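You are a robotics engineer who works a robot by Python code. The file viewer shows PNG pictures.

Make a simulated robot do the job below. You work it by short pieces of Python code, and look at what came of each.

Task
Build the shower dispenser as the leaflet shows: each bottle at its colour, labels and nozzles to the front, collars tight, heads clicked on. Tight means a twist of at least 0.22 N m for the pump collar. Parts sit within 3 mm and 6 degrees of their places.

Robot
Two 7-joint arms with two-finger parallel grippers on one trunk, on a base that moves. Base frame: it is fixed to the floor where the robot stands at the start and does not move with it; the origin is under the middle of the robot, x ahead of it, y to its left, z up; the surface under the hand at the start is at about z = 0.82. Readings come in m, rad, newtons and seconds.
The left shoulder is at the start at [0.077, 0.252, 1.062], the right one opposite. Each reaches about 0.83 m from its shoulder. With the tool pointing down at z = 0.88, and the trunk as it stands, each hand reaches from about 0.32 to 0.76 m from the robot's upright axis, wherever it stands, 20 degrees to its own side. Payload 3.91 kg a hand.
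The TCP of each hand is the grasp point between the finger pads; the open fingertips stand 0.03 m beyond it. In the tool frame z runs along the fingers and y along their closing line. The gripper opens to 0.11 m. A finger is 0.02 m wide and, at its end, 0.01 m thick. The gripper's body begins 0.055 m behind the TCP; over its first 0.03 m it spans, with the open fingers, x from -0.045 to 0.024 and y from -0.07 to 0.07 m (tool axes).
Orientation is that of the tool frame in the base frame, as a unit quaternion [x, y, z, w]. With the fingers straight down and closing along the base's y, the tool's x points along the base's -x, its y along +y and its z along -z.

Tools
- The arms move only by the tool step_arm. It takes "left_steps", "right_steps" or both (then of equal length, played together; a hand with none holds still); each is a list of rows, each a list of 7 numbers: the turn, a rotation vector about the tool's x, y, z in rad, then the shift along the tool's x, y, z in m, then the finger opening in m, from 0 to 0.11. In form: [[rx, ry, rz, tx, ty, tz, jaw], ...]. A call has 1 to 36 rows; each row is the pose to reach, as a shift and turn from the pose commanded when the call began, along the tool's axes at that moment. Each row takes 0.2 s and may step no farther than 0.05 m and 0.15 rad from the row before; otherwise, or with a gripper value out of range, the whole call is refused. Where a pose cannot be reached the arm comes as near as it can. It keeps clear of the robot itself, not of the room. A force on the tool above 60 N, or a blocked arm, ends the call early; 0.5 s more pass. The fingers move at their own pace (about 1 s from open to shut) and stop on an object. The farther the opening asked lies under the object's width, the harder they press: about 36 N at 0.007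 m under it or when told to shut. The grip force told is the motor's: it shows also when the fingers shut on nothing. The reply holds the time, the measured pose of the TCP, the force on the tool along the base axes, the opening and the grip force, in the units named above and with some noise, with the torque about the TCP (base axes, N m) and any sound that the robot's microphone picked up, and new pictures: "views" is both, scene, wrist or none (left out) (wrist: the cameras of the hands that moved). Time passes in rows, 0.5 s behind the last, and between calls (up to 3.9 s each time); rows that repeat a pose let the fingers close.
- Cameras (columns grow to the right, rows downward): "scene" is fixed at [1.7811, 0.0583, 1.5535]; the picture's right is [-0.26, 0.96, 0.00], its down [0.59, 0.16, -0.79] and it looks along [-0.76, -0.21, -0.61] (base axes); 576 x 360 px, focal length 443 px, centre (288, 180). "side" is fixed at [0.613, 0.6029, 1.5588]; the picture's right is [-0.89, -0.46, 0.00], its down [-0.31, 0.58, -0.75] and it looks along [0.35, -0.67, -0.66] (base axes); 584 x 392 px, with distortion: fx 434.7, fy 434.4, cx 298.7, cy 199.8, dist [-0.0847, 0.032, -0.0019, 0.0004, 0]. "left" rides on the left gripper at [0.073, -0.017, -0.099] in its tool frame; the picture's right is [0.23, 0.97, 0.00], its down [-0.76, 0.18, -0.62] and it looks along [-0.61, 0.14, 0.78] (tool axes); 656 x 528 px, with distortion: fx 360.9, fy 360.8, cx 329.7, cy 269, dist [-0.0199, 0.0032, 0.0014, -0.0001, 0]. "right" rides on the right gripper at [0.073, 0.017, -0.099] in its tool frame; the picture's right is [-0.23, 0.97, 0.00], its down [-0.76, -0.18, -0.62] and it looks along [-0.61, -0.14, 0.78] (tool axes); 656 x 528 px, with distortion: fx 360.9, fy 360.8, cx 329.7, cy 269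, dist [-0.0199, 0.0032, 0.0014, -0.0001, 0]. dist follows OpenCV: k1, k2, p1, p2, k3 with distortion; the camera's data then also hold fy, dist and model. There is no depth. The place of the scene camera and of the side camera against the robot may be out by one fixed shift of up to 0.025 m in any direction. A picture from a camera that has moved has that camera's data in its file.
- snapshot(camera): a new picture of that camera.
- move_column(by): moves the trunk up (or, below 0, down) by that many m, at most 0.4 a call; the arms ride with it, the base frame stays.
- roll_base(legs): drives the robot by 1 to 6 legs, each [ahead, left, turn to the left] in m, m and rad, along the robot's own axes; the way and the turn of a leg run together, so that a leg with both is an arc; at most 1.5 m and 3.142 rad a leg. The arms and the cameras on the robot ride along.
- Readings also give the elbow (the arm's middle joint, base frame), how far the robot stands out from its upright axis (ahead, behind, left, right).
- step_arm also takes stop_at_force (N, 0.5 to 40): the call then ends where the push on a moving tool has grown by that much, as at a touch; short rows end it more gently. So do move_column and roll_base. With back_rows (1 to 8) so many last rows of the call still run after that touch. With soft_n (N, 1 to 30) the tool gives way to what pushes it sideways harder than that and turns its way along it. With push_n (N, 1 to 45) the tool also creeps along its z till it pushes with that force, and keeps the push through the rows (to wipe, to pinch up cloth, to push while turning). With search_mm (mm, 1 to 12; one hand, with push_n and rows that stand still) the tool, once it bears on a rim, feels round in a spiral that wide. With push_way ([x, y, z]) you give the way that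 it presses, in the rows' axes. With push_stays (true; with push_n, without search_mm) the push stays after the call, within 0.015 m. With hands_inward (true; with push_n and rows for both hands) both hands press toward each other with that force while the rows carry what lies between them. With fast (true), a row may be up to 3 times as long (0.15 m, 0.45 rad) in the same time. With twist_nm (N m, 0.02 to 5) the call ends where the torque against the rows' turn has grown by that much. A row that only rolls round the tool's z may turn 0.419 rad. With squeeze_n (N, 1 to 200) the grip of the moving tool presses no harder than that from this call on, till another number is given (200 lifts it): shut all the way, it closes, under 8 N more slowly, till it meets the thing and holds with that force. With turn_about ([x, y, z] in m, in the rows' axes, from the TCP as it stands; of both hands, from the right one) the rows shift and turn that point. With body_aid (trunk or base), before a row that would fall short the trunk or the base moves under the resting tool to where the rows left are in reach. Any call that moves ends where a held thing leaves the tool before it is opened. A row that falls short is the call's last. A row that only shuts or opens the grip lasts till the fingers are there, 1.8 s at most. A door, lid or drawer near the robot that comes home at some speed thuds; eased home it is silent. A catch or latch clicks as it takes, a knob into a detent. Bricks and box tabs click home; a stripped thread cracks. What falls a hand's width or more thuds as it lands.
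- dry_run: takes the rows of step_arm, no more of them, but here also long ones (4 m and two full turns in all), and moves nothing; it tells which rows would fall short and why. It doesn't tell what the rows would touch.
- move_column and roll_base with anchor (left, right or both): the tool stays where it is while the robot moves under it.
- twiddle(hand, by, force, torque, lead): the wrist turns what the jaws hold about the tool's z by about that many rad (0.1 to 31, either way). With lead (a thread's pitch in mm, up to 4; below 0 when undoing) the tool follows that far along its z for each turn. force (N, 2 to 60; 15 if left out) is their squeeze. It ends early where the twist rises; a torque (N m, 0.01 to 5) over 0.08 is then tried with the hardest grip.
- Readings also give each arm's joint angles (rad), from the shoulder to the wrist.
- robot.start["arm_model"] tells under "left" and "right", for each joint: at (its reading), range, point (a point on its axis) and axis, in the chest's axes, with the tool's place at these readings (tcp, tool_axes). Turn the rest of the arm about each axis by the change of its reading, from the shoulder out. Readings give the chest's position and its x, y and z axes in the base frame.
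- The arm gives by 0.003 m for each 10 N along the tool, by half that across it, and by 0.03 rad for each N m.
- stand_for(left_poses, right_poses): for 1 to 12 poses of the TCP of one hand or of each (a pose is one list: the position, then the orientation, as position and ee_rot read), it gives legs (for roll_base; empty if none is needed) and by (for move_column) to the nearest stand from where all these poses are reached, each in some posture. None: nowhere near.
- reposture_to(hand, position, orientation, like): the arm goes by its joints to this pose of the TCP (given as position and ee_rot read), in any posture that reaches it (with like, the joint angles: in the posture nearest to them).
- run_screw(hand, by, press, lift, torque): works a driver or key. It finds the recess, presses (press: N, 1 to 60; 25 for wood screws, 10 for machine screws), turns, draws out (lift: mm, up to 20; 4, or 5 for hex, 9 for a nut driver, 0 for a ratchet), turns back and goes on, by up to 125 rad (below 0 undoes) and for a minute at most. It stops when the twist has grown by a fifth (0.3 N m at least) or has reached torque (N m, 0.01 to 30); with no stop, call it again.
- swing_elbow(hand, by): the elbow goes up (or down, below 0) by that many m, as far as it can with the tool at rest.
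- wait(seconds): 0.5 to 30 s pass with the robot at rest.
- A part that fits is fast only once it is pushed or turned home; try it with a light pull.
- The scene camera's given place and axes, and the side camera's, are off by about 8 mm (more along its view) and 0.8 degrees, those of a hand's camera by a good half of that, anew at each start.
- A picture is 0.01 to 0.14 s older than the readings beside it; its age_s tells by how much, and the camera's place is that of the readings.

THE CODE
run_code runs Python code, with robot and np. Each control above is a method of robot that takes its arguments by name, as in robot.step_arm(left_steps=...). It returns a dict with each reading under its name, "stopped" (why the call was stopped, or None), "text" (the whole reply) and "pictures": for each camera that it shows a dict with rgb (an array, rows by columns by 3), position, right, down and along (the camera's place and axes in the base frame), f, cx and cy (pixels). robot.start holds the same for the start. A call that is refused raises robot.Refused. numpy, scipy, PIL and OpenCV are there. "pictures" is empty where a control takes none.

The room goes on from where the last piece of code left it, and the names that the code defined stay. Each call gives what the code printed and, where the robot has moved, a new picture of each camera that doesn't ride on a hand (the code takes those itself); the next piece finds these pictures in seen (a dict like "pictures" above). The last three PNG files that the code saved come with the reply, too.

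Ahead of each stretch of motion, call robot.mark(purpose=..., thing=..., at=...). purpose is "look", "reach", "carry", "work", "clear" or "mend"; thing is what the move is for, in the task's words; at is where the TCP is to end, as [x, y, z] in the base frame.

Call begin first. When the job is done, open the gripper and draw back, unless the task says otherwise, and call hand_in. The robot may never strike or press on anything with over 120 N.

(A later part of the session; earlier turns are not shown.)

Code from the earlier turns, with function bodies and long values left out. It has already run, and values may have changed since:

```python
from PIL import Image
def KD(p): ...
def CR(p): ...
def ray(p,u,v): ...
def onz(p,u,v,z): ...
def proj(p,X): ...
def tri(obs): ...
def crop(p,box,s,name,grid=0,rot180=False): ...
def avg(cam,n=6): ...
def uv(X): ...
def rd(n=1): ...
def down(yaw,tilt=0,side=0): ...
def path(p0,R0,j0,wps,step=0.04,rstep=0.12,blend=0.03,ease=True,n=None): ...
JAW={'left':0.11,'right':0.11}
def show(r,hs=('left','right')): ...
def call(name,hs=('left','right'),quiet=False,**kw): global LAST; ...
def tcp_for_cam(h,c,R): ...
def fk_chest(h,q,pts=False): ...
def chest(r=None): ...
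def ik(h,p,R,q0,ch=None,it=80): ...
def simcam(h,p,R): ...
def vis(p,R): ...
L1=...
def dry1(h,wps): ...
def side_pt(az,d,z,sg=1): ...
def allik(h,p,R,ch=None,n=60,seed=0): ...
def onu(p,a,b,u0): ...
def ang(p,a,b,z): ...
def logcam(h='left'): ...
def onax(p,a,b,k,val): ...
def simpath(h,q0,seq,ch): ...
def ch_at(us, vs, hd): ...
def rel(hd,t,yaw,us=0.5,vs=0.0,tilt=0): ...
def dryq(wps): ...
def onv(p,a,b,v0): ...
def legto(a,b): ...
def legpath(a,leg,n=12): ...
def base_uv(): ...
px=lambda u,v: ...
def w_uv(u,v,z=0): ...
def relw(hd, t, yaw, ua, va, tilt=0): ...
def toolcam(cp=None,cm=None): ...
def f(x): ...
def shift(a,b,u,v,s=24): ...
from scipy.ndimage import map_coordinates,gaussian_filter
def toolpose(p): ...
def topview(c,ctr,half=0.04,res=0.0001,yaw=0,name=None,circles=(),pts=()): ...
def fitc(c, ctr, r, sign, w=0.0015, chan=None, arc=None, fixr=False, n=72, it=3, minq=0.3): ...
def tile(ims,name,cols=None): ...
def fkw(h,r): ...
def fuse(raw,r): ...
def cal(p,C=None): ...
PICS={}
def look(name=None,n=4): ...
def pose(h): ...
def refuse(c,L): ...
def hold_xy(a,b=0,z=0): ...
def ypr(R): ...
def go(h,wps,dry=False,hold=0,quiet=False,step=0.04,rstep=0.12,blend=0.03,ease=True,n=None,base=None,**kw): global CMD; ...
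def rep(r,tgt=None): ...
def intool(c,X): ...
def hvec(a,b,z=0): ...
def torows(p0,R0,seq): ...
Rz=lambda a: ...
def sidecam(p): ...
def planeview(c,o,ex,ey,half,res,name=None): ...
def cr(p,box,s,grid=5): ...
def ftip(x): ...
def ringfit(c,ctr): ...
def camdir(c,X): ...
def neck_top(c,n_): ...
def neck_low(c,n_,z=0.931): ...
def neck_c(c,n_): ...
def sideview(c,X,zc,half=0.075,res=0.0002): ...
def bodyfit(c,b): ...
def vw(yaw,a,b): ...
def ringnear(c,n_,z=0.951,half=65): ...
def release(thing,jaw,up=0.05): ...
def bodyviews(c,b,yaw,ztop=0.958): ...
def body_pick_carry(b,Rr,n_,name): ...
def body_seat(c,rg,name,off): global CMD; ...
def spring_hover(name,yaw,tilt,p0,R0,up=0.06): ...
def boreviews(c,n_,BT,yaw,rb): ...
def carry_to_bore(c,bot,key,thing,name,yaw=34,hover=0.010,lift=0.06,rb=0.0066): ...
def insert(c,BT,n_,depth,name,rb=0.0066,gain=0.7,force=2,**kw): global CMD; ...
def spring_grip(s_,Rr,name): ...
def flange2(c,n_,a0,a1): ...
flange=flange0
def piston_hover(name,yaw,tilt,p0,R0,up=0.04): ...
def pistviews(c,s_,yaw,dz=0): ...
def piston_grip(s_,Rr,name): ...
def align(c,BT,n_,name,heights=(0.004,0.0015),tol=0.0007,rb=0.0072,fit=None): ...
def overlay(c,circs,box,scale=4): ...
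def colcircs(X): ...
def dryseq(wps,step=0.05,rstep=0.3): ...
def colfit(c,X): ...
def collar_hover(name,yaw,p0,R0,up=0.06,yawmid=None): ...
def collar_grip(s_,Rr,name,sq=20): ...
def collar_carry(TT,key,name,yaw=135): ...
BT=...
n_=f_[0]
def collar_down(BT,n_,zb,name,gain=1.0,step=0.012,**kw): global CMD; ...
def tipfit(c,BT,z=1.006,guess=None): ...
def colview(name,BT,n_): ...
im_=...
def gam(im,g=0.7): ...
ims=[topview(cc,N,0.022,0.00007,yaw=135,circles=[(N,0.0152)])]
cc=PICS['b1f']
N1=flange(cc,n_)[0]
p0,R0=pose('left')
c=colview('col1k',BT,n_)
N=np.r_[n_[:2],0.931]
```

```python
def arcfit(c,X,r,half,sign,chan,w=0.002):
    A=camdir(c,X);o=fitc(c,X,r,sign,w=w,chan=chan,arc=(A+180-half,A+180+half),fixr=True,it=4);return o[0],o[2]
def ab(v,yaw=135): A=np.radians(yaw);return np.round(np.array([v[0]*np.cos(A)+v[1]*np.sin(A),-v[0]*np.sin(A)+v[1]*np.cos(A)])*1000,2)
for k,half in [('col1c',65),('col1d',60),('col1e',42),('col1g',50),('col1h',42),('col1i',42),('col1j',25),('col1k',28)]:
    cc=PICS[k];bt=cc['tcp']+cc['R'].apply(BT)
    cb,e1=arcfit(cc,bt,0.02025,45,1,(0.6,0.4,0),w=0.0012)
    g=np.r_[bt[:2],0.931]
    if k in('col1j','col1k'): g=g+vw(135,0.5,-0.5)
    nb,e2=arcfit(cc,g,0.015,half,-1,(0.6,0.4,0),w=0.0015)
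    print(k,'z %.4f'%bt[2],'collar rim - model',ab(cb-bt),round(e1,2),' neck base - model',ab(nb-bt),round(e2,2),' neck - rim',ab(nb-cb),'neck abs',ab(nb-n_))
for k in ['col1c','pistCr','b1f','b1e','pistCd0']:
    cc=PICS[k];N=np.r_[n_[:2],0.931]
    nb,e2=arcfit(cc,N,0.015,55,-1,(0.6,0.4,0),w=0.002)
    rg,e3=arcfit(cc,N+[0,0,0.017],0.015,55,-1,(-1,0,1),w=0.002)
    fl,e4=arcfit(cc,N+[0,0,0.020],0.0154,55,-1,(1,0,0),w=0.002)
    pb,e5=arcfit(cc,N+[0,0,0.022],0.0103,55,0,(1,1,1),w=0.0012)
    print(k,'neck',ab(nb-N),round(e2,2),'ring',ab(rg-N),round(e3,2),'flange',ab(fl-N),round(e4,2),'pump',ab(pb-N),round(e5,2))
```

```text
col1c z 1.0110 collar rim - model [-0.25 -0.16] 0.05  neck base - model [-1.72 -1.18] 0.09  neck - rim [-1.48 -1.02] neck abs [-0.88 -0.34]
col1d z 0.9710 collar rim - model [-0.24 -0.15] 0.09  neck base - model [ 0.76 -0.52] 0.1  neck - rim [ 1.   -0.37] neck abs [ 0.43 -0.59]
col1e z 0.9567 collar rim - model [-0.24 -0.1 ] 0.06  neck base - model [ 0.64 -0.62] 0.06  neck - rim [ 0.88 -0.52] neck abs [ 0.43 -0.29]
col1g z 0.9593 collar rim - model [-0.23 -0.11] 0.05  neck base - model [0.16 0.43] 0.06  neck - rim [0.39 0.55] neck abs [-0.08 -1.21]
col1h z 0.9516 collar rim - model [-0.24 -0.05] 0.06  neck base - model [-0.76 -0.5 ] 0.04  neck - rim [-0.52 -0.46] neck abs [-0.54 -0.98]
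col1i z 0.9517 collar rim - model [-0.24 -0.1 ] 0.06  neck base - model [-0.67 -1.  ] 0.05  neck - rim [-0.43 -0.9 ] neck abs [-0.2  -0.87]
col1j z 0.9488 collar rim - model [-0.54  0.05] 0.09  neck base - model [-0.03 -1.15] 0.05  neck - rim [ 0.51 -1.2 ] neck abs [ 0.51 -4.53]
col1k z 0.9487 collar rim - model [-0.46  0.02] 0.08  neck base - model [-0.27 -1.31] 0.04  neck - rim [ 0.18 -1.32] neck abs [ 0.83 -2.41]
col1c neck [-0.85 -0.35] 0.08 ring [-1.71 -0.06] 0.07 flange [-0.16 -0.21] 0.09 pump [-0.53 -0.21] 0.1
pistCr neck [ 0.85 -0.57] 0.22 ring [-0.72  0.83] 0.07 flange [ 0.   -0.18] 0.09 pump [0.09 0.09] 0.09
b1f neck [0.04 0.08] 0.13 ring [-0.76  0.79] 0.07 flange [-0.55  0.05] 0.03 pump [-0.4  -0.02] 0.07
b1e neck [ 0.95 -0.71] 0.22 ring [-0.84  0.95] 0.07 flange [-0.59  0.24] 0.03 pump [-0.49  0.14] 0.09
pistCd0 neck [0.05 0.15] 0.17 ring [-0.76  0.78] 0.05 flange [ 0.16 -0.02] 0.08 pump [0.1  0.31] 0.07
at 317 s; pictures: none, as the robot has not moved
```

```python
def neckoff(c,BT,half=30,guess=(0,0),sign=-1,chan=(0.6,0.4,0)):
    bt=c['tcp']+c['R'].apply(BT);yaw=ypr(c['R'])[0]
    cb,e1=arcfit(c,bt,0.02025,45,1,chan,w=0.0012)
    nb,e2=arcfit(c,np.r_[bt[:2],0.931]+vw(yaw,*guess),0.015,half,sign,chan,w=0.0015)
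    print('z %.4f'%bt[2],'rim-model',ab(cb-bt,yaw),round(e1,2),'neck-rim',ab(nb-cb,yaw),round(e2,2),'neck abs',ab(nb-n_,yaw));return (nb-cb)*[1,1,0]
p0,R0=pose('left')
r=go('left',[(p0+[0,0,0.003],None,None)],n=2,hold=2)
c=look('col1l');d=neckoff(c,BT)
tile([gam(cr(c,(270,110,400,190),5,10))],'b.png')
```

```text
t 317.4 stop: None | pose [0.652  0.0695 0.9827] [135.16   0.28   0.11] F [0.0, 0.4, 0.3] T [0.01, -0.01, 0.02] w 0.0402 g 17.1 q [-1.101, 2.555, 1.173, 0.75, -1.264, 1.415, 2.541] elb [0.95 0.04 1.21]
   err mm [ 0.1 -1.7 -2.4] deg [-0.24 -0.09  0.01] | fk-cmd [-1.2 -0.7 -2.8] [-0.3  -0.07 -0.66] | read-fk [-0.6  0.6 -1.7] [ 0.11 -0.1  -0.18] chest [1.2908, 0.4378, 1.1997]
   + left_mean force [-0.24, 0.14, -0.18]
   + left joints allow a turn about the tool's z of [5.411, -0.349]
z 0.9494 rim-model [-0.41  0.28] 0.11 neck-rim [ 2.55 -2.94] 0.07 neck abs [ 1.81 -2.54]
at 317 s; pictures: scene, side, b.png
```

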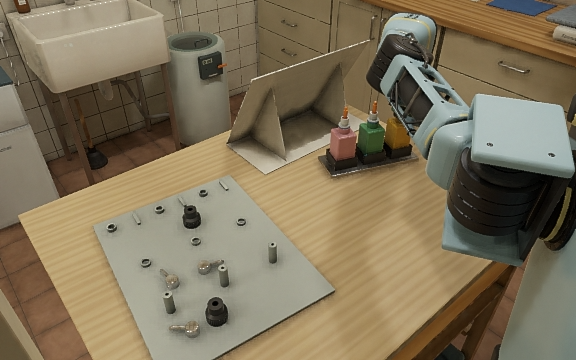

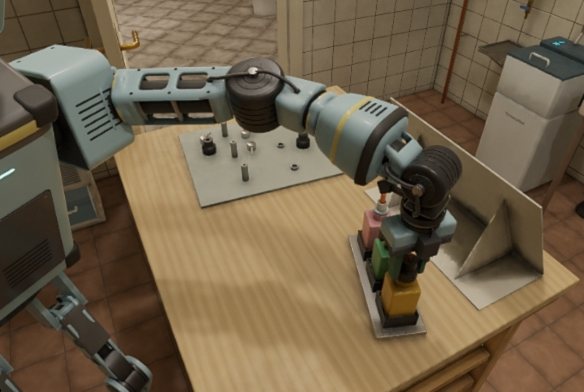

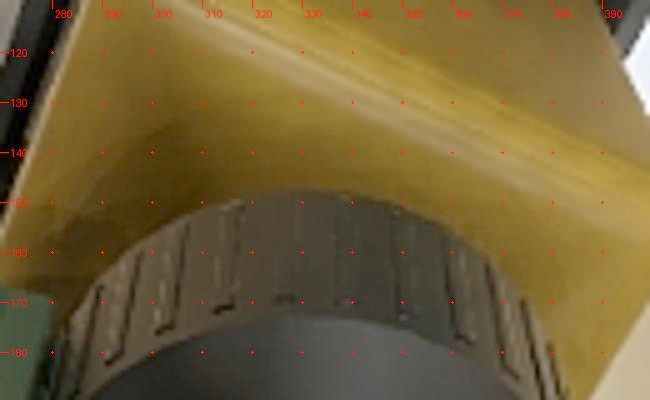

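```python
def bottle_edges(c,N,yaw0=124,z=0.928):
    # silhouette/bright edges of the bottle top in holder axes (yaw0 along holder)
    return topview(c,np.r_[N[:2],z],0.04,0.000125,yaw=yaw0,circles=[(c['tcp']+c['R'].apply(BT),0.0005)])
tile([bottle_edges(PICS[k],n_) for k in ['col1h','col1k','col1l']],'a.png')
tile([topview(PICS[k],np.r_[n_[:2],0.865],0.05,0.00016,yaw=124) for k in ['col1h','col1k','col1l']],'b.png')
```

```text
at 317 s; pictures: a.png, b.png
```

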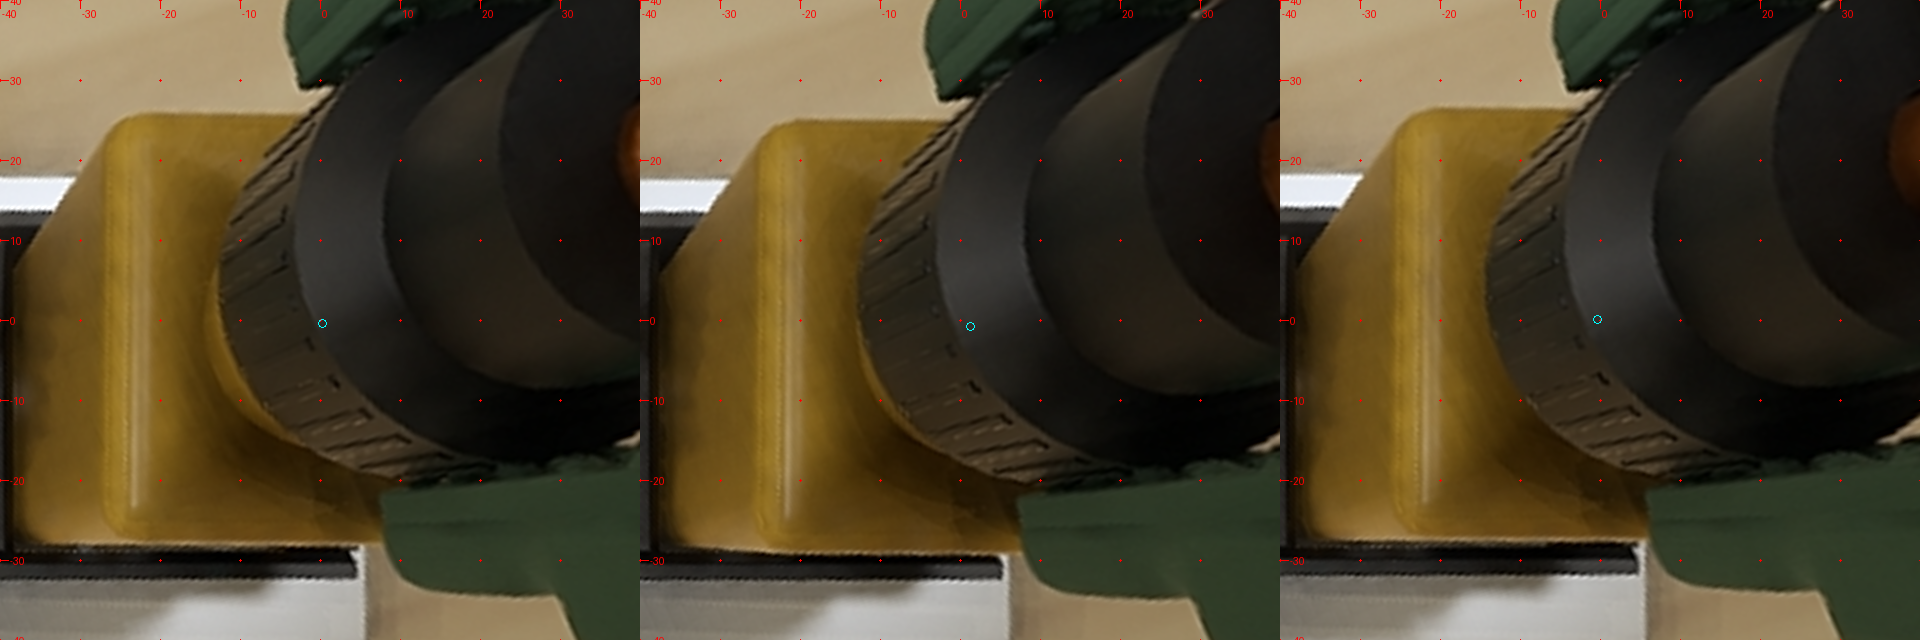

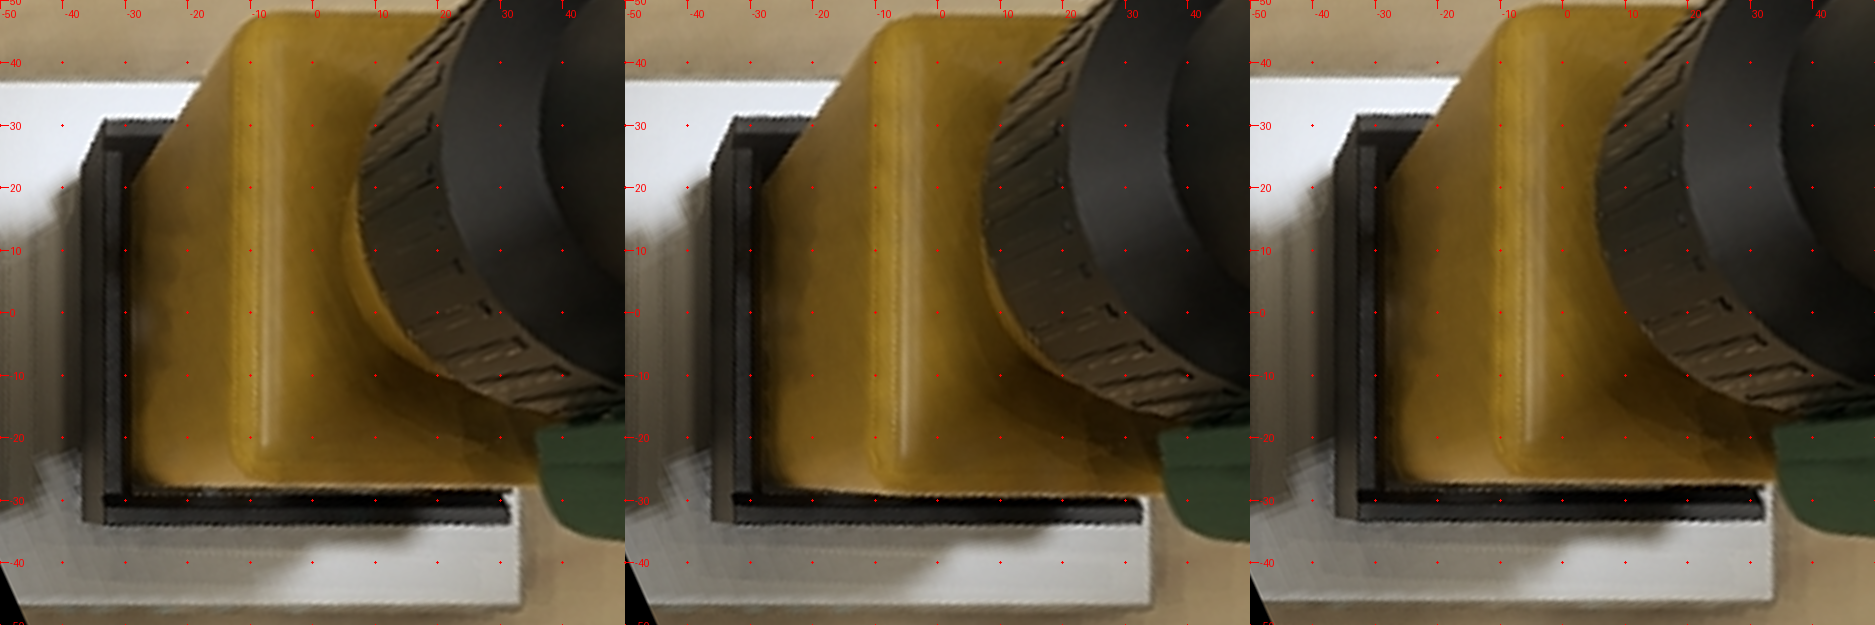

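```python
def bedge(c,BT,z=0.928):
    # bottle-top edges relative to the collar model axis, holder axes (A 124 deg, B 214 deg), mm
    bt=c['tcp']+c['R'].apply(BT);I=gaussian_filter(c['rgb'].astype(float),(0.6,0.6,0))
    def prof(As,Bs):
        X=np.array([np.r_[bt[:2],z]+vw(124,a,b) for a,b in zip(As.ravel(),Bs.ravel())]);p_=proj(c,X)
        return np.stack([map_coordinates(I[...,k],[p_[:,1],p_[:,0]],order=3) for k in range(3)],-1).reshape(*As.shape,3)
    t=np.arange(22,31,0.05);A_,B_=np.meshgrid(np.arange(-19,-9,1.),t,indexing='ij');v=prof(A_,B_).mean(0);g=np.linalg.norm(np.gradient(v,axis=0),axis=1);top=t[g.argmax()]
    t=np.arange(-31,-23,0.05);B_,A_=np.meshgrid(np.arange(-15,15,1.),t,indexing='ij');v=prof(A_,B_).mean(0);g=np.gradient(v.sum(1));left=t[g[:int(len(t))].argmax()]
    return round(left,2),round(top,2)
for k in ['col1d','col1e','col1g','col1h','col1i','col1j','col1k','col1l']: print(k,bedge(PICS[k],BT))
p0,R0=pose('left')
r=go('left',[(p0+vw(124,1.4,-0.6),None,None)],n=2,hold=1)
c=look('col1m');d=neckoff(c,BT);print(bedge(c,BT))
tile([gam(cr(c,(270,110,400,190),5,10)),bottle_edges(c,n_)],'b.png')
```

```text
col1d (np.float64(-25.75), np.float64(26.75))
col1e (np.float64(-25.9), np.float64(26.55))
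col1g (np.float64(-23.05), np.float64(27.5))
col1h (np.float64(-23.75), np.float64(26.25))
col1i (np.float64(-23.6), np.float64(25.8))
col1j (np.float64(-26.4), np.float64(26.4))
col1k (np.float64(-23.05), np.float64(25.9))
col1l (np.float64(-25.25), np.float64(26.45))
t 318.1 stop: None | pose [0.6517 0.0709 0.9834] [135.14   0.26   0.04] F [0.3, 0.1, -0.6] T [-0.01, -0.03, 0.05] w 0.0402 g 17.5 q [-1.101, 2.559, 1.173, 0.749, -1.262, 1.415, 2.543] elb [0.95 0.05 1.21]
   err mm [-0.  -0.   0.7] deg [ 0.06 -0.04 -0.03] | fk-cmd [-1.4  0.3 -2.5] [-0.22 -0.07 -0.7 ] | read-fk [-0.  -2.  -1.4] [ 0.03 -0.1  -0.14] chest [1.2908, 0.4378, 1.1998]
   + left joints allow a turn about the tool's z of [5.411, -0.349]
z 0.9500 rim-model [-0.42  0.12] 0.09 neck-rim [ 0.36 -0.3 ] 0.04 neck abs [ 0.87 -0.93]
(np.float64(-23.15), np.float64(26.8))
at 318 s; pictures: scene, side, b.png
```

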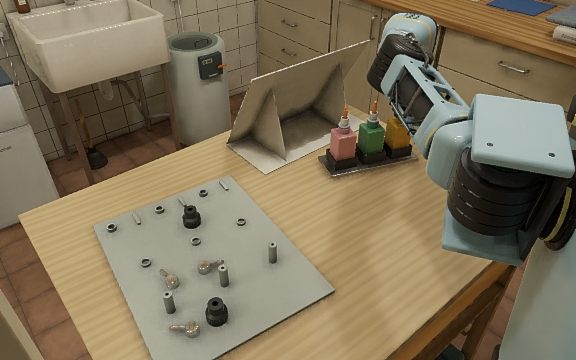

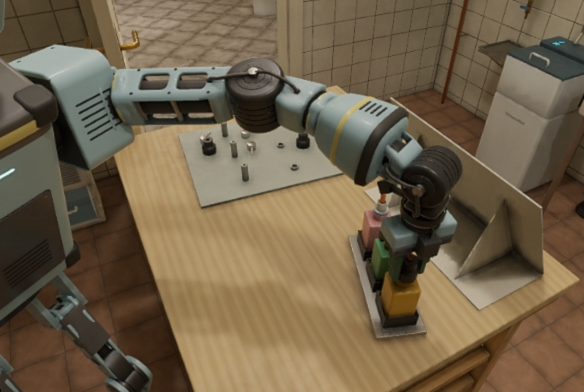

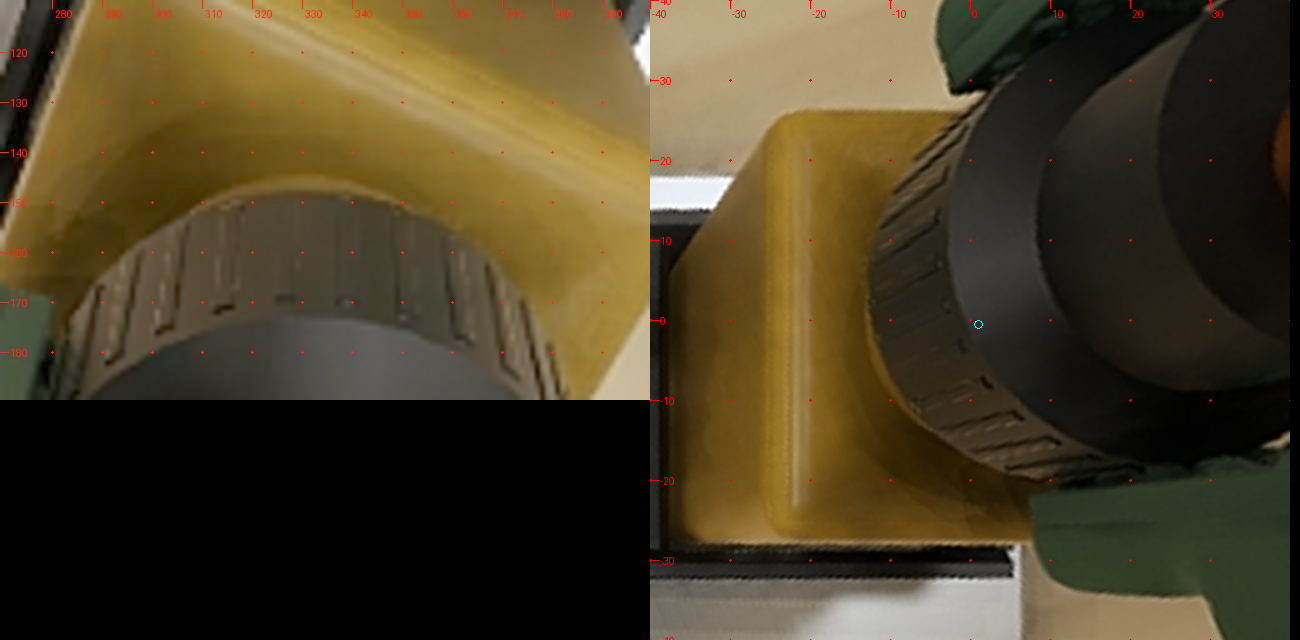

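```python
robot.mark(purpose='carry',thing='pump collar',at=[0.6517,0.0709,0.973])
p0,R0=pose('left')
r=go('left',[(p0+[0,0.0001,-0.017],None,None)],step=0.003,stop_at_force=5,soft_n=2);CMD=None
c=colview('col1n',BT,n_)
try: d=neckoff(c,BT)
except Exception as ex: print(ex)
print(bedge(c,BT))
```

```text
t 319.7 stop: stopped in row 6 (left hand): the force on the tool changed by as much as was asked; the commanded pose now lies on the row's line, as far along as the tool got | pose [0.6506 0.0715 0.9763] [135.15   0.31  -0.15] F [-0.1, 0.9, 1.0] T [0.05, -0.01, 0.01] w 0.0402 g 17.3 q [-1.112, 2.566, 1.166, 0.735, -1.253, 1.407, 2.534] elb [0.95 0.05 1.21]
   err mm [-1.1  0.5  9.9] deg [ 0.1  -0.17  0.01] | fk-cmd [-2.   0.   7.5] [-0.14 -0.29 -0.75] | read-fk [ 0.4  0.3 -1.1] [ 0.01 -0.02 -0.09] chest [1.2904, 0.4378, 1.1996]
   + left joints allow a turn about the tool's z of [5.411, -0.349]
   + stopped in row 6 (left hand) the force on the tool changed by as much as was asked; the commanded pose now lies on the row's line, as far along as the tool got
bottom [0.6512 0.0711 0.9429] off mm [-1.1151  1.831 ]
z 0.9429 rim-model [-0.29  0.31] 0.1 neck-rim [-0.06 -0.34] 0.17 neck abs [ 1.73 -0.54]
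(np.float64(-26.85), np.float64(26.6))
at 320 s; pictures: scene, side, a.png
```

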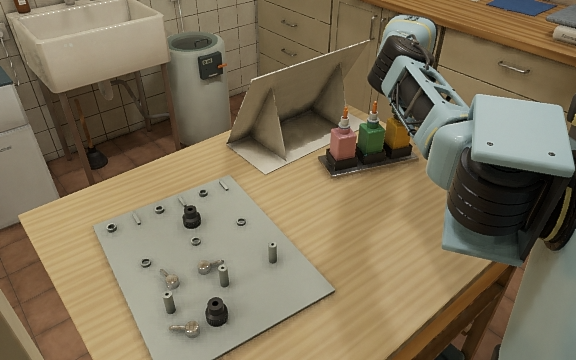

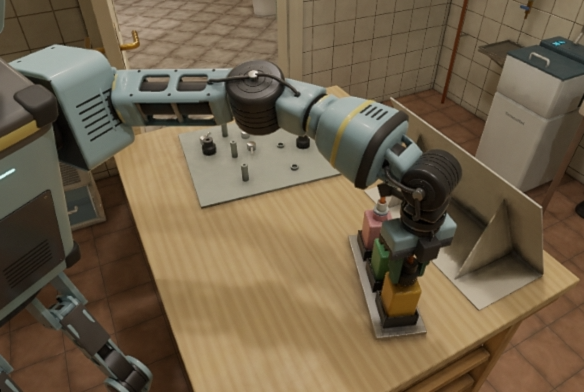

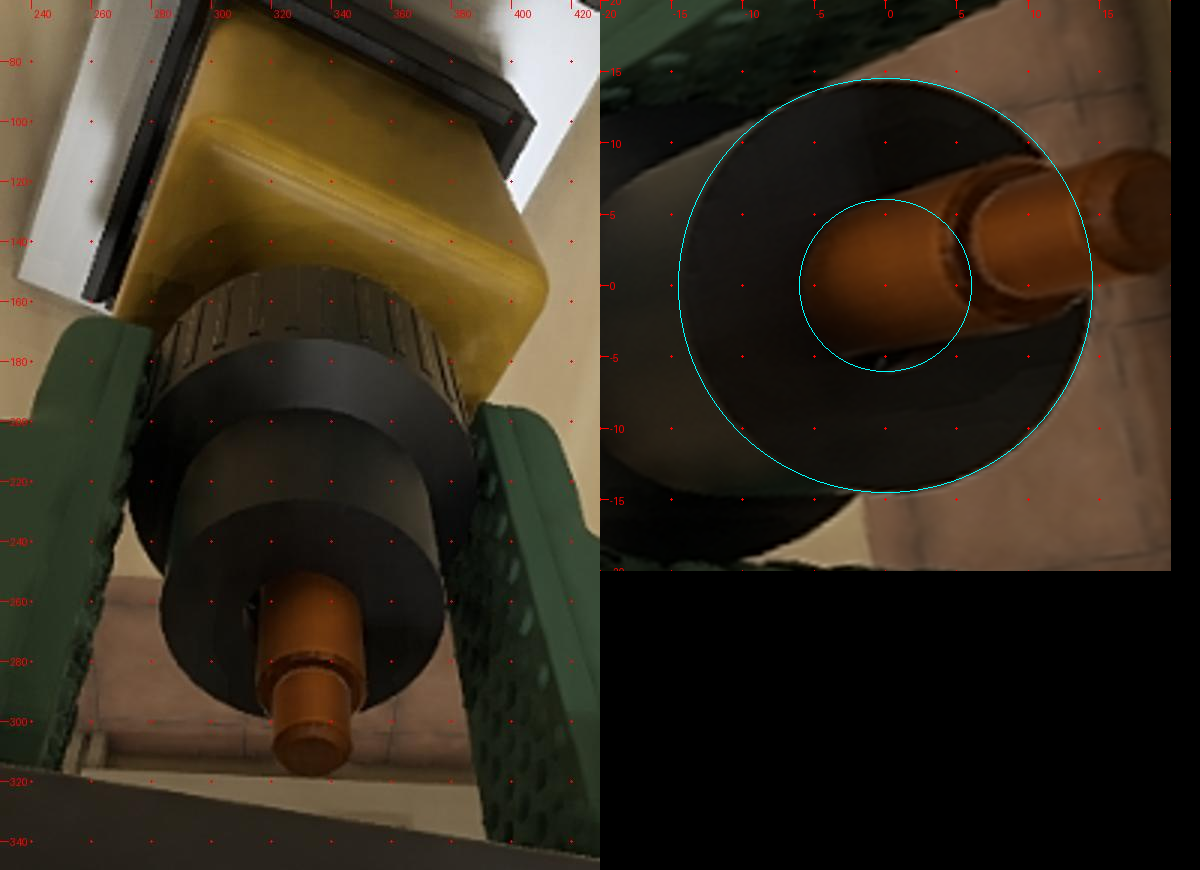

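```python
def screw(by,push=4,twist=0.15,st=0.3,**kw):
    global CMD
    n=int(np.ceil(abs(by)/st));a=np.r_[by/n*0.5,by/n*0.5+np.arange(1,n)*by/n,by]
    rows=[[0,0,float(x),0,0,0,JAW['left']] for x in a]
    p0,R0=pose('left')
    k=dict(kw)
    if push: k['push_n']=push
    if twist: k['twist_nm']=twist
    r=call('step_arm','left',True,left_steps=rows,**k);CMD=None;rep(r)
    p1,R1=pose('left');print('turned deg',(ypr(R0)[0]-ypr(R1)[0])%360,'dz mm',(p1-p0)*1000);return r
robot.mark(purpose='work',thing='pump collar',at=[0.651,0.071,0.968])
r=screw(5.2)
c=look('col1o');Image.fromarray(c['rgb']).save('a.png')
```

```text
t 323.9 stop: None | pose [0.6521 0.0707 0.9751] [-162.79    0.02    0.32] F [1.6, 0.1, 4.1] T [0.03, -0.1, 0.02] w 0.0402 g 17.5 q [-1.105, 2.569, 1.131, 0.738, -1.227, 1.389, -2.669] elb [0.96 0.05 1.21]
   + left joints allow a turn about the tool's z of [0.349, -5.585]
turned deg 297.94 dz mm [ 1.5068 -0.8311 -1.2205]
at 324 s; pictures: scene, side, a.png
```

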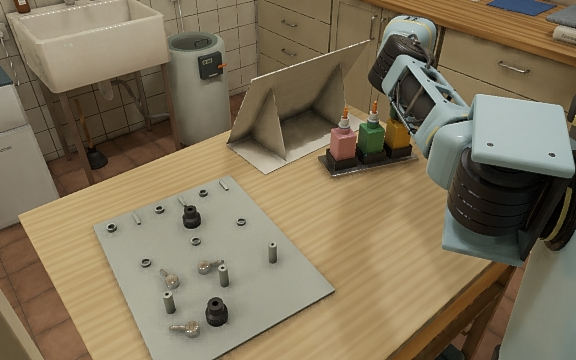

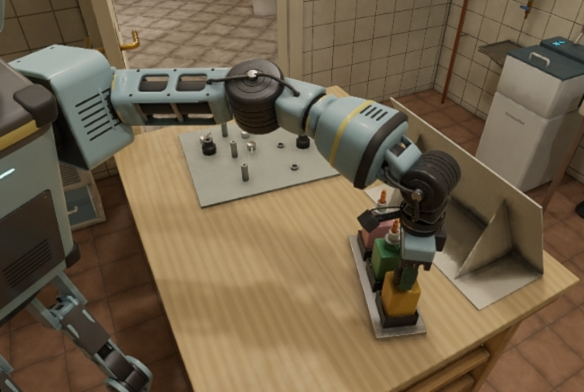

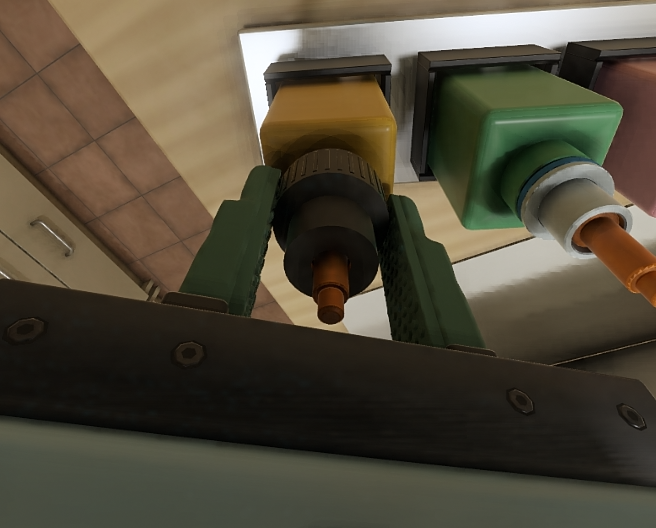

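```python
def rewind(by,jaw=0.049,sq=20,dz=0.0):
    global CMD
    n=int(np.ceil(abs(by)/0.41));a=np.arange(1,n+1)*by/n
    rows=[[0,0,0,0,0,0,jaw]]+[[0,0,-float(x),0,0,dz*min(1,i/3),jaw] for i,x in enumerate(a)]
    r=call('step_arm','left',True,left_steps=rows);JAW['left']=jaw;CMD=None;rep(r);return r
def colheight(c,guess):
    # collar top from the outer edge of the boss (known radius) and hole; returns centre incl. height from apparent size
    best=None
    A=camdir(c,guess)
    for z in np.arange(guess[2]-0.006,guess[2]+0.006,0.0005):
        g=onz(c,*proj(c,np.array([guess]))[0],z) if False else None
    return None
c0=c
r=rewind(5.2,dz=-0.001)
c=look('col1p')
tile([gam(cr(PICS[k],(250,110,410,340),3,10)) for k in ['col1n','col1o','col1p']],'a.png')
```

```text
t 328.0 stop: None | pose [0.6508 0.0712 0.9752] [135.25   0.1    0.08] F [-0.6, -1.1, -0.4] T [-0.01, 0.01, -0.01] w 0.0492 g 0.1 q [-1.121, 2.562, 1.178, 0.738, -1.265, 1.403, 2.538] elb [0.96 0.04 1.21]
   + left joints allow a turn about the tool's z of [5.411, -0.349]
at 328 s; pictures: scene, side, a.png
```

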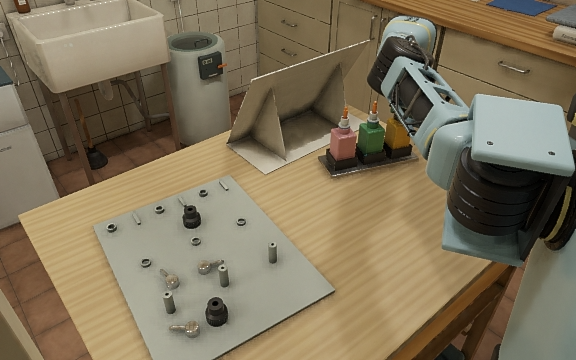

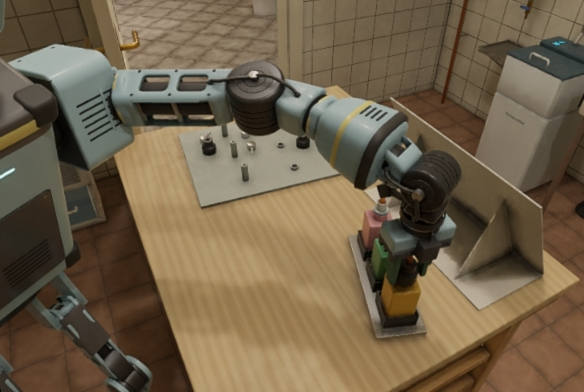

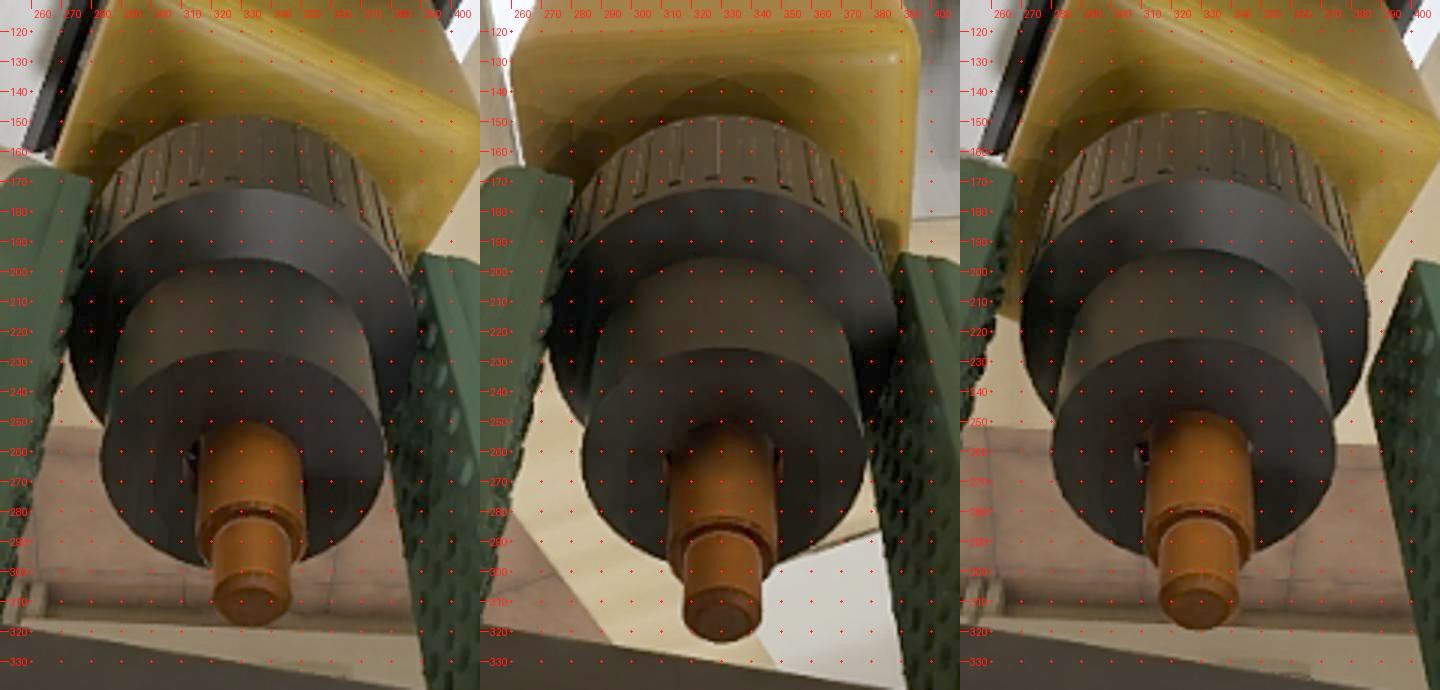

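```python
go('left',[(None,None,0.0)],squeeze_n=20,quiet=True)
r=screw(5.2)
c=look('col1q')
tile([gam(cr(PICS[k],(250,110,410,350),3,10)) for k in ['col1o','col1q']],'a.png')
```

```text
t 333.1 stop: None | pose [0.6518 0.0702 0.973 ] [-162.93   -0.2     0.35] F [0.6, 0.0, 2.1] T [0.04, -0.07, 0.03] w 0.0385 g 21.7 q [-1.107, 2.562, 1.133, 0.752, -1.236, 1.381, -2.662] elb [0.96 0.05 1.21]
   + left joints allow a turn about the tool's z of [0.349, -5.585]
turned deg 298.24 dz mm [ 0.1628 -0.7846 -1.7245]
at 333 s; pictures: scene, side, a.png
```

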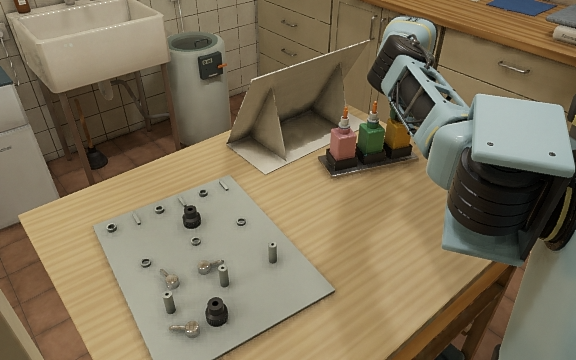

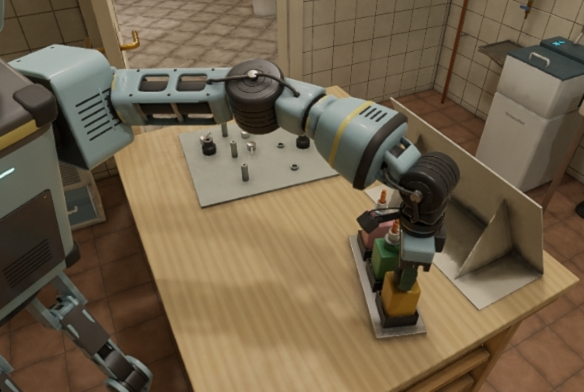

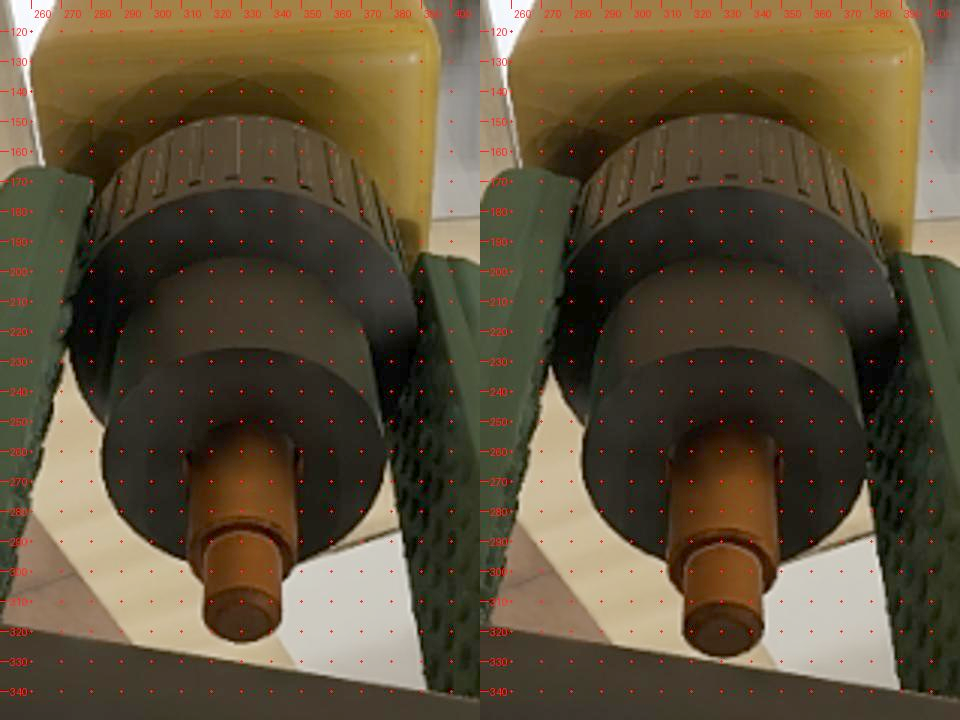

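```python
for i in range(4):
    rewind(5.2,dz=-0.0007)
    go('left',[(None,None,0.0)],squeeze_n=20,quiet=True)
    r=screw(5.2)
    c=look('col1r%d'%i)
    if r['stopped'] or pose('left')[0][2]<0.9665: break
tile([gam(cr(PICS[k],(250,110,410,360),3,10)) for k in ['col1q']+['col1r%d'%j for j in range(i+1)]][-4:],'a.png')
```

```text
t 336.6 stop: None | pose [0.6511 0.0706 0.972 ] [135.58   0.1    0.09] F [-1.0, -0.3, 0.8] T [0.03, -0.01, 0.01] w 0.0488 g 0.1 q [-1.117, 2.56, 1.171, 0.747, -1.262, 1.396, 2.548] elb [0.95 0.05 1.21]
   + left joints allow a turn about the tool's z of [5.411, -0.349]
t 341.7 stop: None | pose [0.6517 0.0708 0.9708] [-162.87    0.17    0.2 ] F [0.0, -0.6, 2.8] T [0.04, -0.06, 0.02] w 0.0397 g 17.1 q [-1.108, 2.567, 1.134, 0.74, -1.229, 1.386, -2.669] elb [0.96 0.05 1.21]
   + left joints allow a turn about the tool's z of [0.349, -5.585]
turned deg 298.09000000000003 dz mm [-0.0359 -0.428  -1.4134]
t 345.6 stop: None | pose [0.6518 0.0711 0.9707] [135.36   0.03   0.25] F [0.0, -0.5, 0.2] T [-0.03, 0.01, -0.01] w 0.0487 g 0.0 q [-1.115, 2.557, 1.157, 0.757, -1.253, 1.384, 2.548] elb [0.95 0.04 1.21]
   + left joints allow a turn about the tool's z of [5.411, -0.349]
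t 349.6 stop: stopped in row 14 (left hand): the torque grew by the amount asked; the commanded pose is now the measured one | pose [0.6517 0.0709 0.9686] [-57.2    0.23   0.31] F [-1.7, 1.3, 0.2] T [-0.02, 0.02, -0.13] w 0.0402 g 16.4 q [-1.1, 2.566, 1.1, 0.747, -1.194, 1.368, -0.829] elb [0.96 0.05 1.21]
   + left joints allow a turn about the tool's z of [2.094, -3.665]
   + stopped in row 14 (left hand) the torque grew by the amount asked; the commanded pose is now the measured one
turned deg 192.32999999999998 dz mm [-0.0269 -0.4055 -1.3574]
at 350 s; pictures: scene, side, a.png
```

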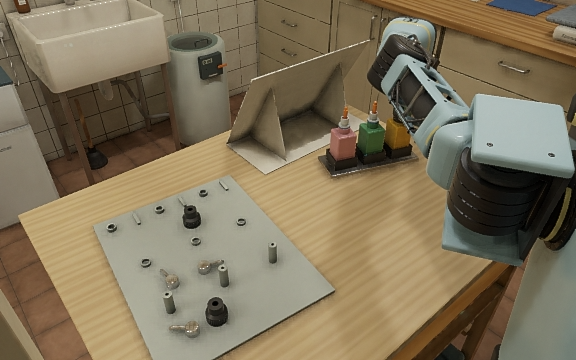

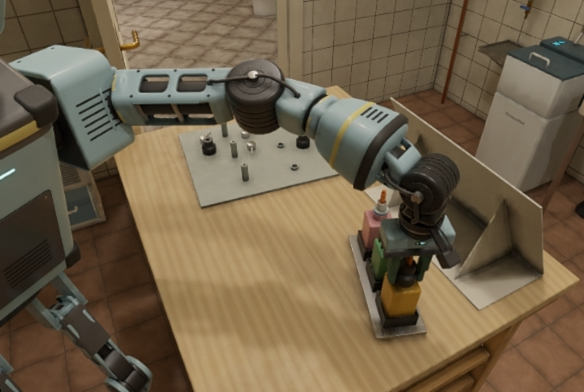

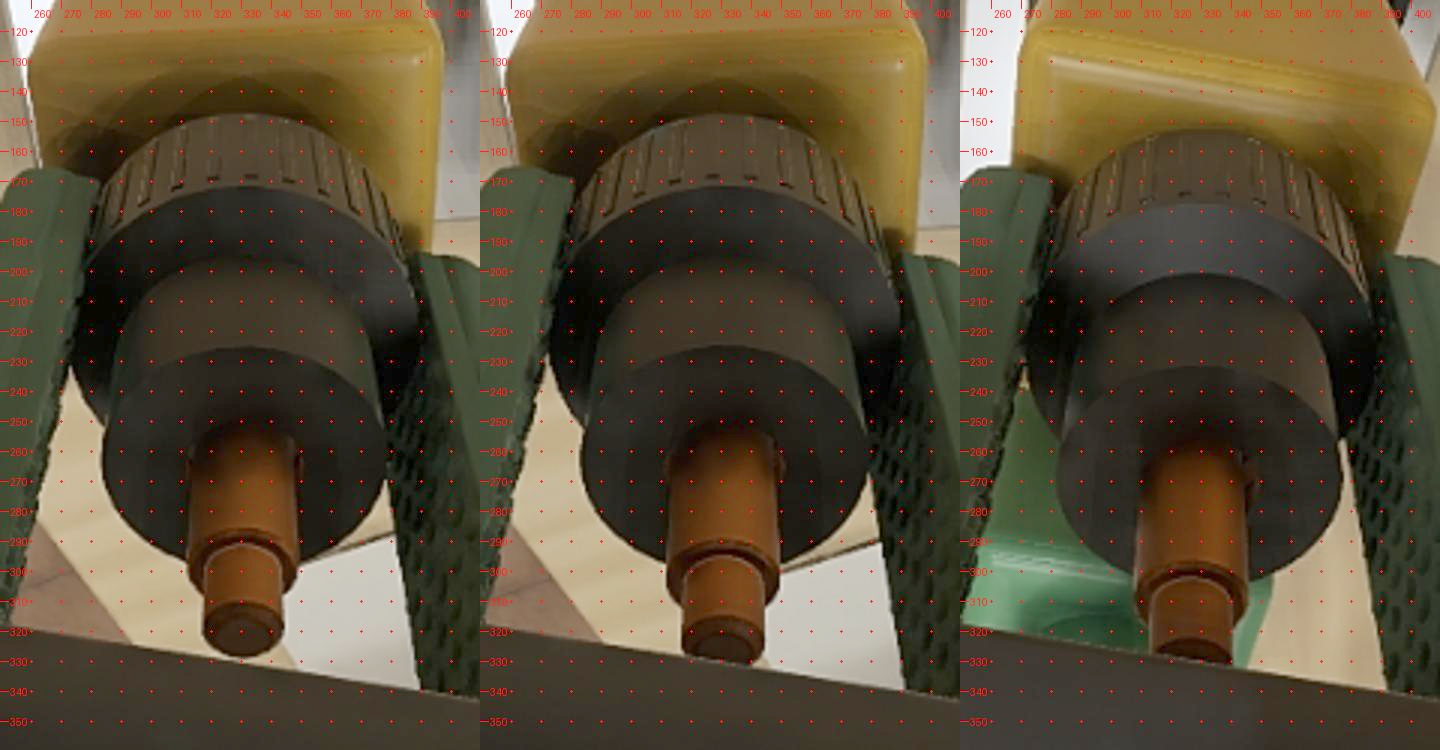

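```python
def nip(da,n=3,hold=2,**kw):
    global CMD
    rows=[[0,0,da*(i+1)/n,0,0,0,JAW['left']] for i in range(n)];rows+=[rows[-1]]*hold
    y0=ypr(pose('left')[1])[0]
    r=call('step_arm','left',True,left_steps=rows,**kw);CMD=None
    print('t',r['time'],r['stopped'],'yaw',ypr(pose('left')[1])[0],'d %.2f'%(y0-ypr(pose('left')[1])[0]),'T',r['left_wrist_torque'],'F',r['left_ft_force'],'w',r['left_gripper_width'],{k:v for k,v in r.items() if 'sound' in k or 'hear' in k});return r
for i in range(6):
    r=nip(0.07 if i==0 else 0.04)
    if r['left_wrist_torque'][2]>0.3: break
c=look('col1s');print(r['text'])
Image.fromarray(c['rgb']).save('a.png')
```

```text
t 350.9 None yaw -60.68 d 3.48 T [0.12, 0.01, 0.07] F [0.0, 1.7, 1.9] w 0.0403 {}
t 351.9 None yaw -63.18 d 2.50 T [0.03, 0.0, 0.13] F [-0.1, 1.1, 0.1] w 0.0403 {}
t 353.0 None yaw -65.12 d 1.94 T [0.03, 0.04, 0.14] F [-1.4, 2.7, 3.0] w 0.0403 {}
t 354.4 None yaw -67.53 d 2.41 T [0.12, 0.05, 0.22] F [-0.4, 2.8, 0.5] w 0.0403 {}
t 355.5 None yaw -69.58 d 2.05 T [0.01, 0.01, 0.24] F [0.3, 0.5, -0.5] w 0.0401 {}
t 356.6 None yaw -71.95 d 2.37 T [0.0, -0.03, 0.29] F [-0.1, 0.5, 0.2] w 0.0399 {}
time: 356.6
left_position: [0.6517, 0.0701, 0.9676]
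left_ee_rot: [0.587, 0.809, 0.002, 0.001]
left_ft_force: [-0.1, 0.5, 0.2]
left_mean force: [0.2, 0.5, 0.2]
left_wrist_torque: [0.0, -0.03, 0.29]
left_gripper_width: 0.0399
left_gripper_force: 20.1
left_joint angles: [-1.119, 2.562, 1.148, 0.744, -1.237, 1.386, -1.082]
left_elbow: [0.9556, 0.0443, 1.208]
right_position: [0.9781, 0.851, 1.3223]
right_ee_rot: [0.921, -0.116, -0.11, 0.355]
right_ft_force: [-0.3, 0.0, -0.4]
right_mean force: [-0.17, -0.17, -0.15]
right_wrist_torque: [0.02, 0.01, 0.0]
right_gripper_width: 0.11
right_gripper_force: 0.1
right_joint angles: [1.695, 1.208, -0.279, 1.714, -0.981, 1.962, -2.089]
right_elbow: [1.1764, 1.0055, 1.1897]
left joints allow a turn about the tool's z of: [1.92, -4.014]
trunk travel left (down, up): [-0.45, 0.064]
robot x, y, heading: [1.3201, 0.4371, 3.081]
stands out: [0.712, 0.28, 0.486, 0.63]
chest position: [1.2902, 0.4364, 1.1991]
chest axes: [[-0.9343, 0.0555, -0.3521], [-0.0594, -0.9982, 0.0], [-0.3515, 0.0209, 0.936]]
stops so far: 1
at 357 s; pictures: scene, side, a.png
```

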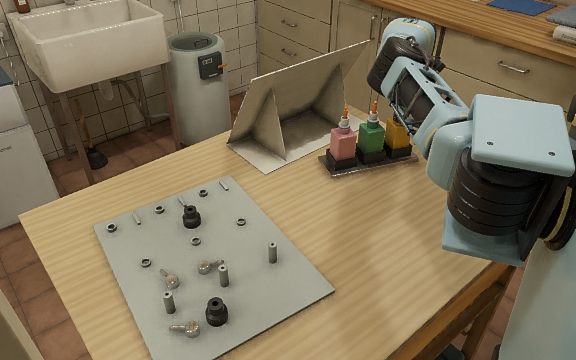

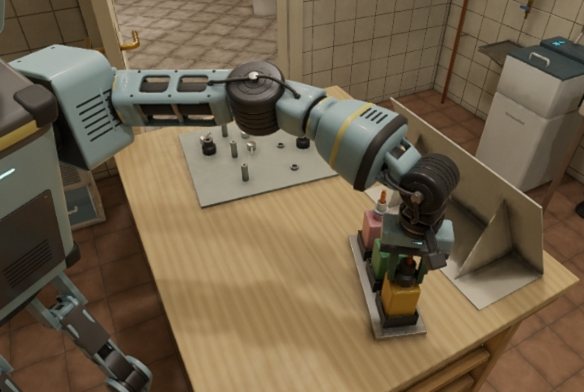

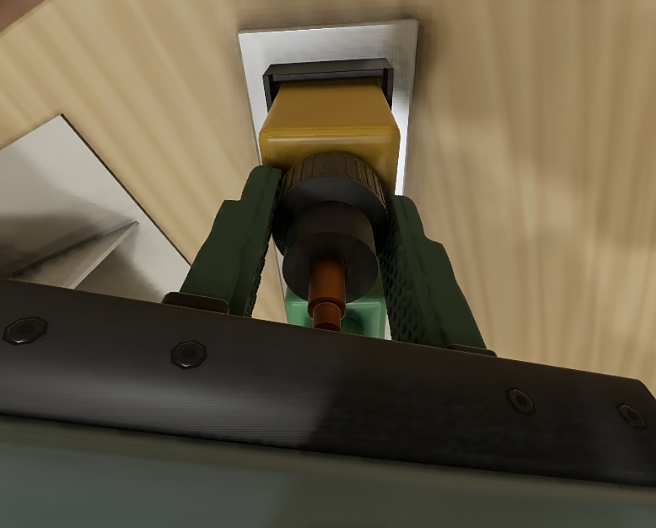

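```python
r=nip(0.04)
```

```text
t 357.7 None yaw -74.4 d 2.45 T [-0.01, 0.02, 0.26] F [0.8, 0.3, 0.1] w 0.0398 {}
at 358 s; pictures: scene, side
```

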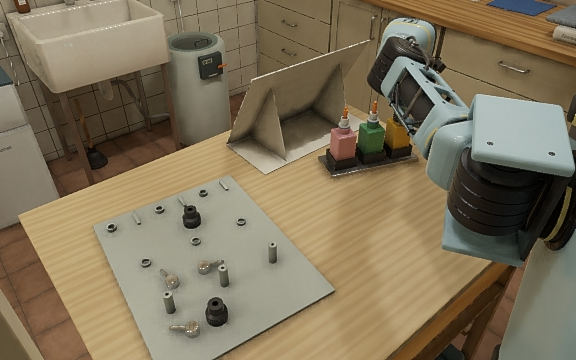

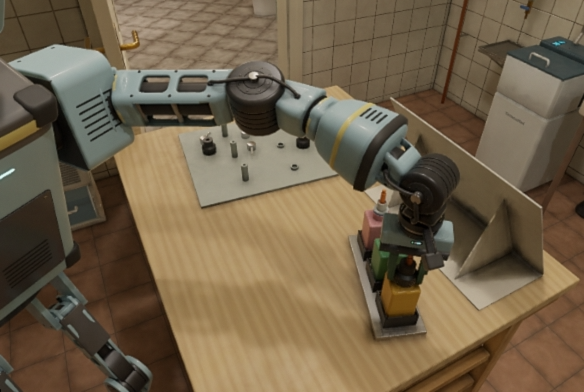

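```python
c=look('col1t')
tile([gam(cr(PICS[k],(260,120,400,240),4,10)) for k in ['col1r1','col1s','col1t']],'a.png')
tile([topview(PICS[k],np.r_[n_[:2],0.865],0.07,0.00022,yaw=124) for k in ['col1r1','col1s','col1t']],'b.png')
```

```text
at 358 s; pictures: a.png, b.png
```

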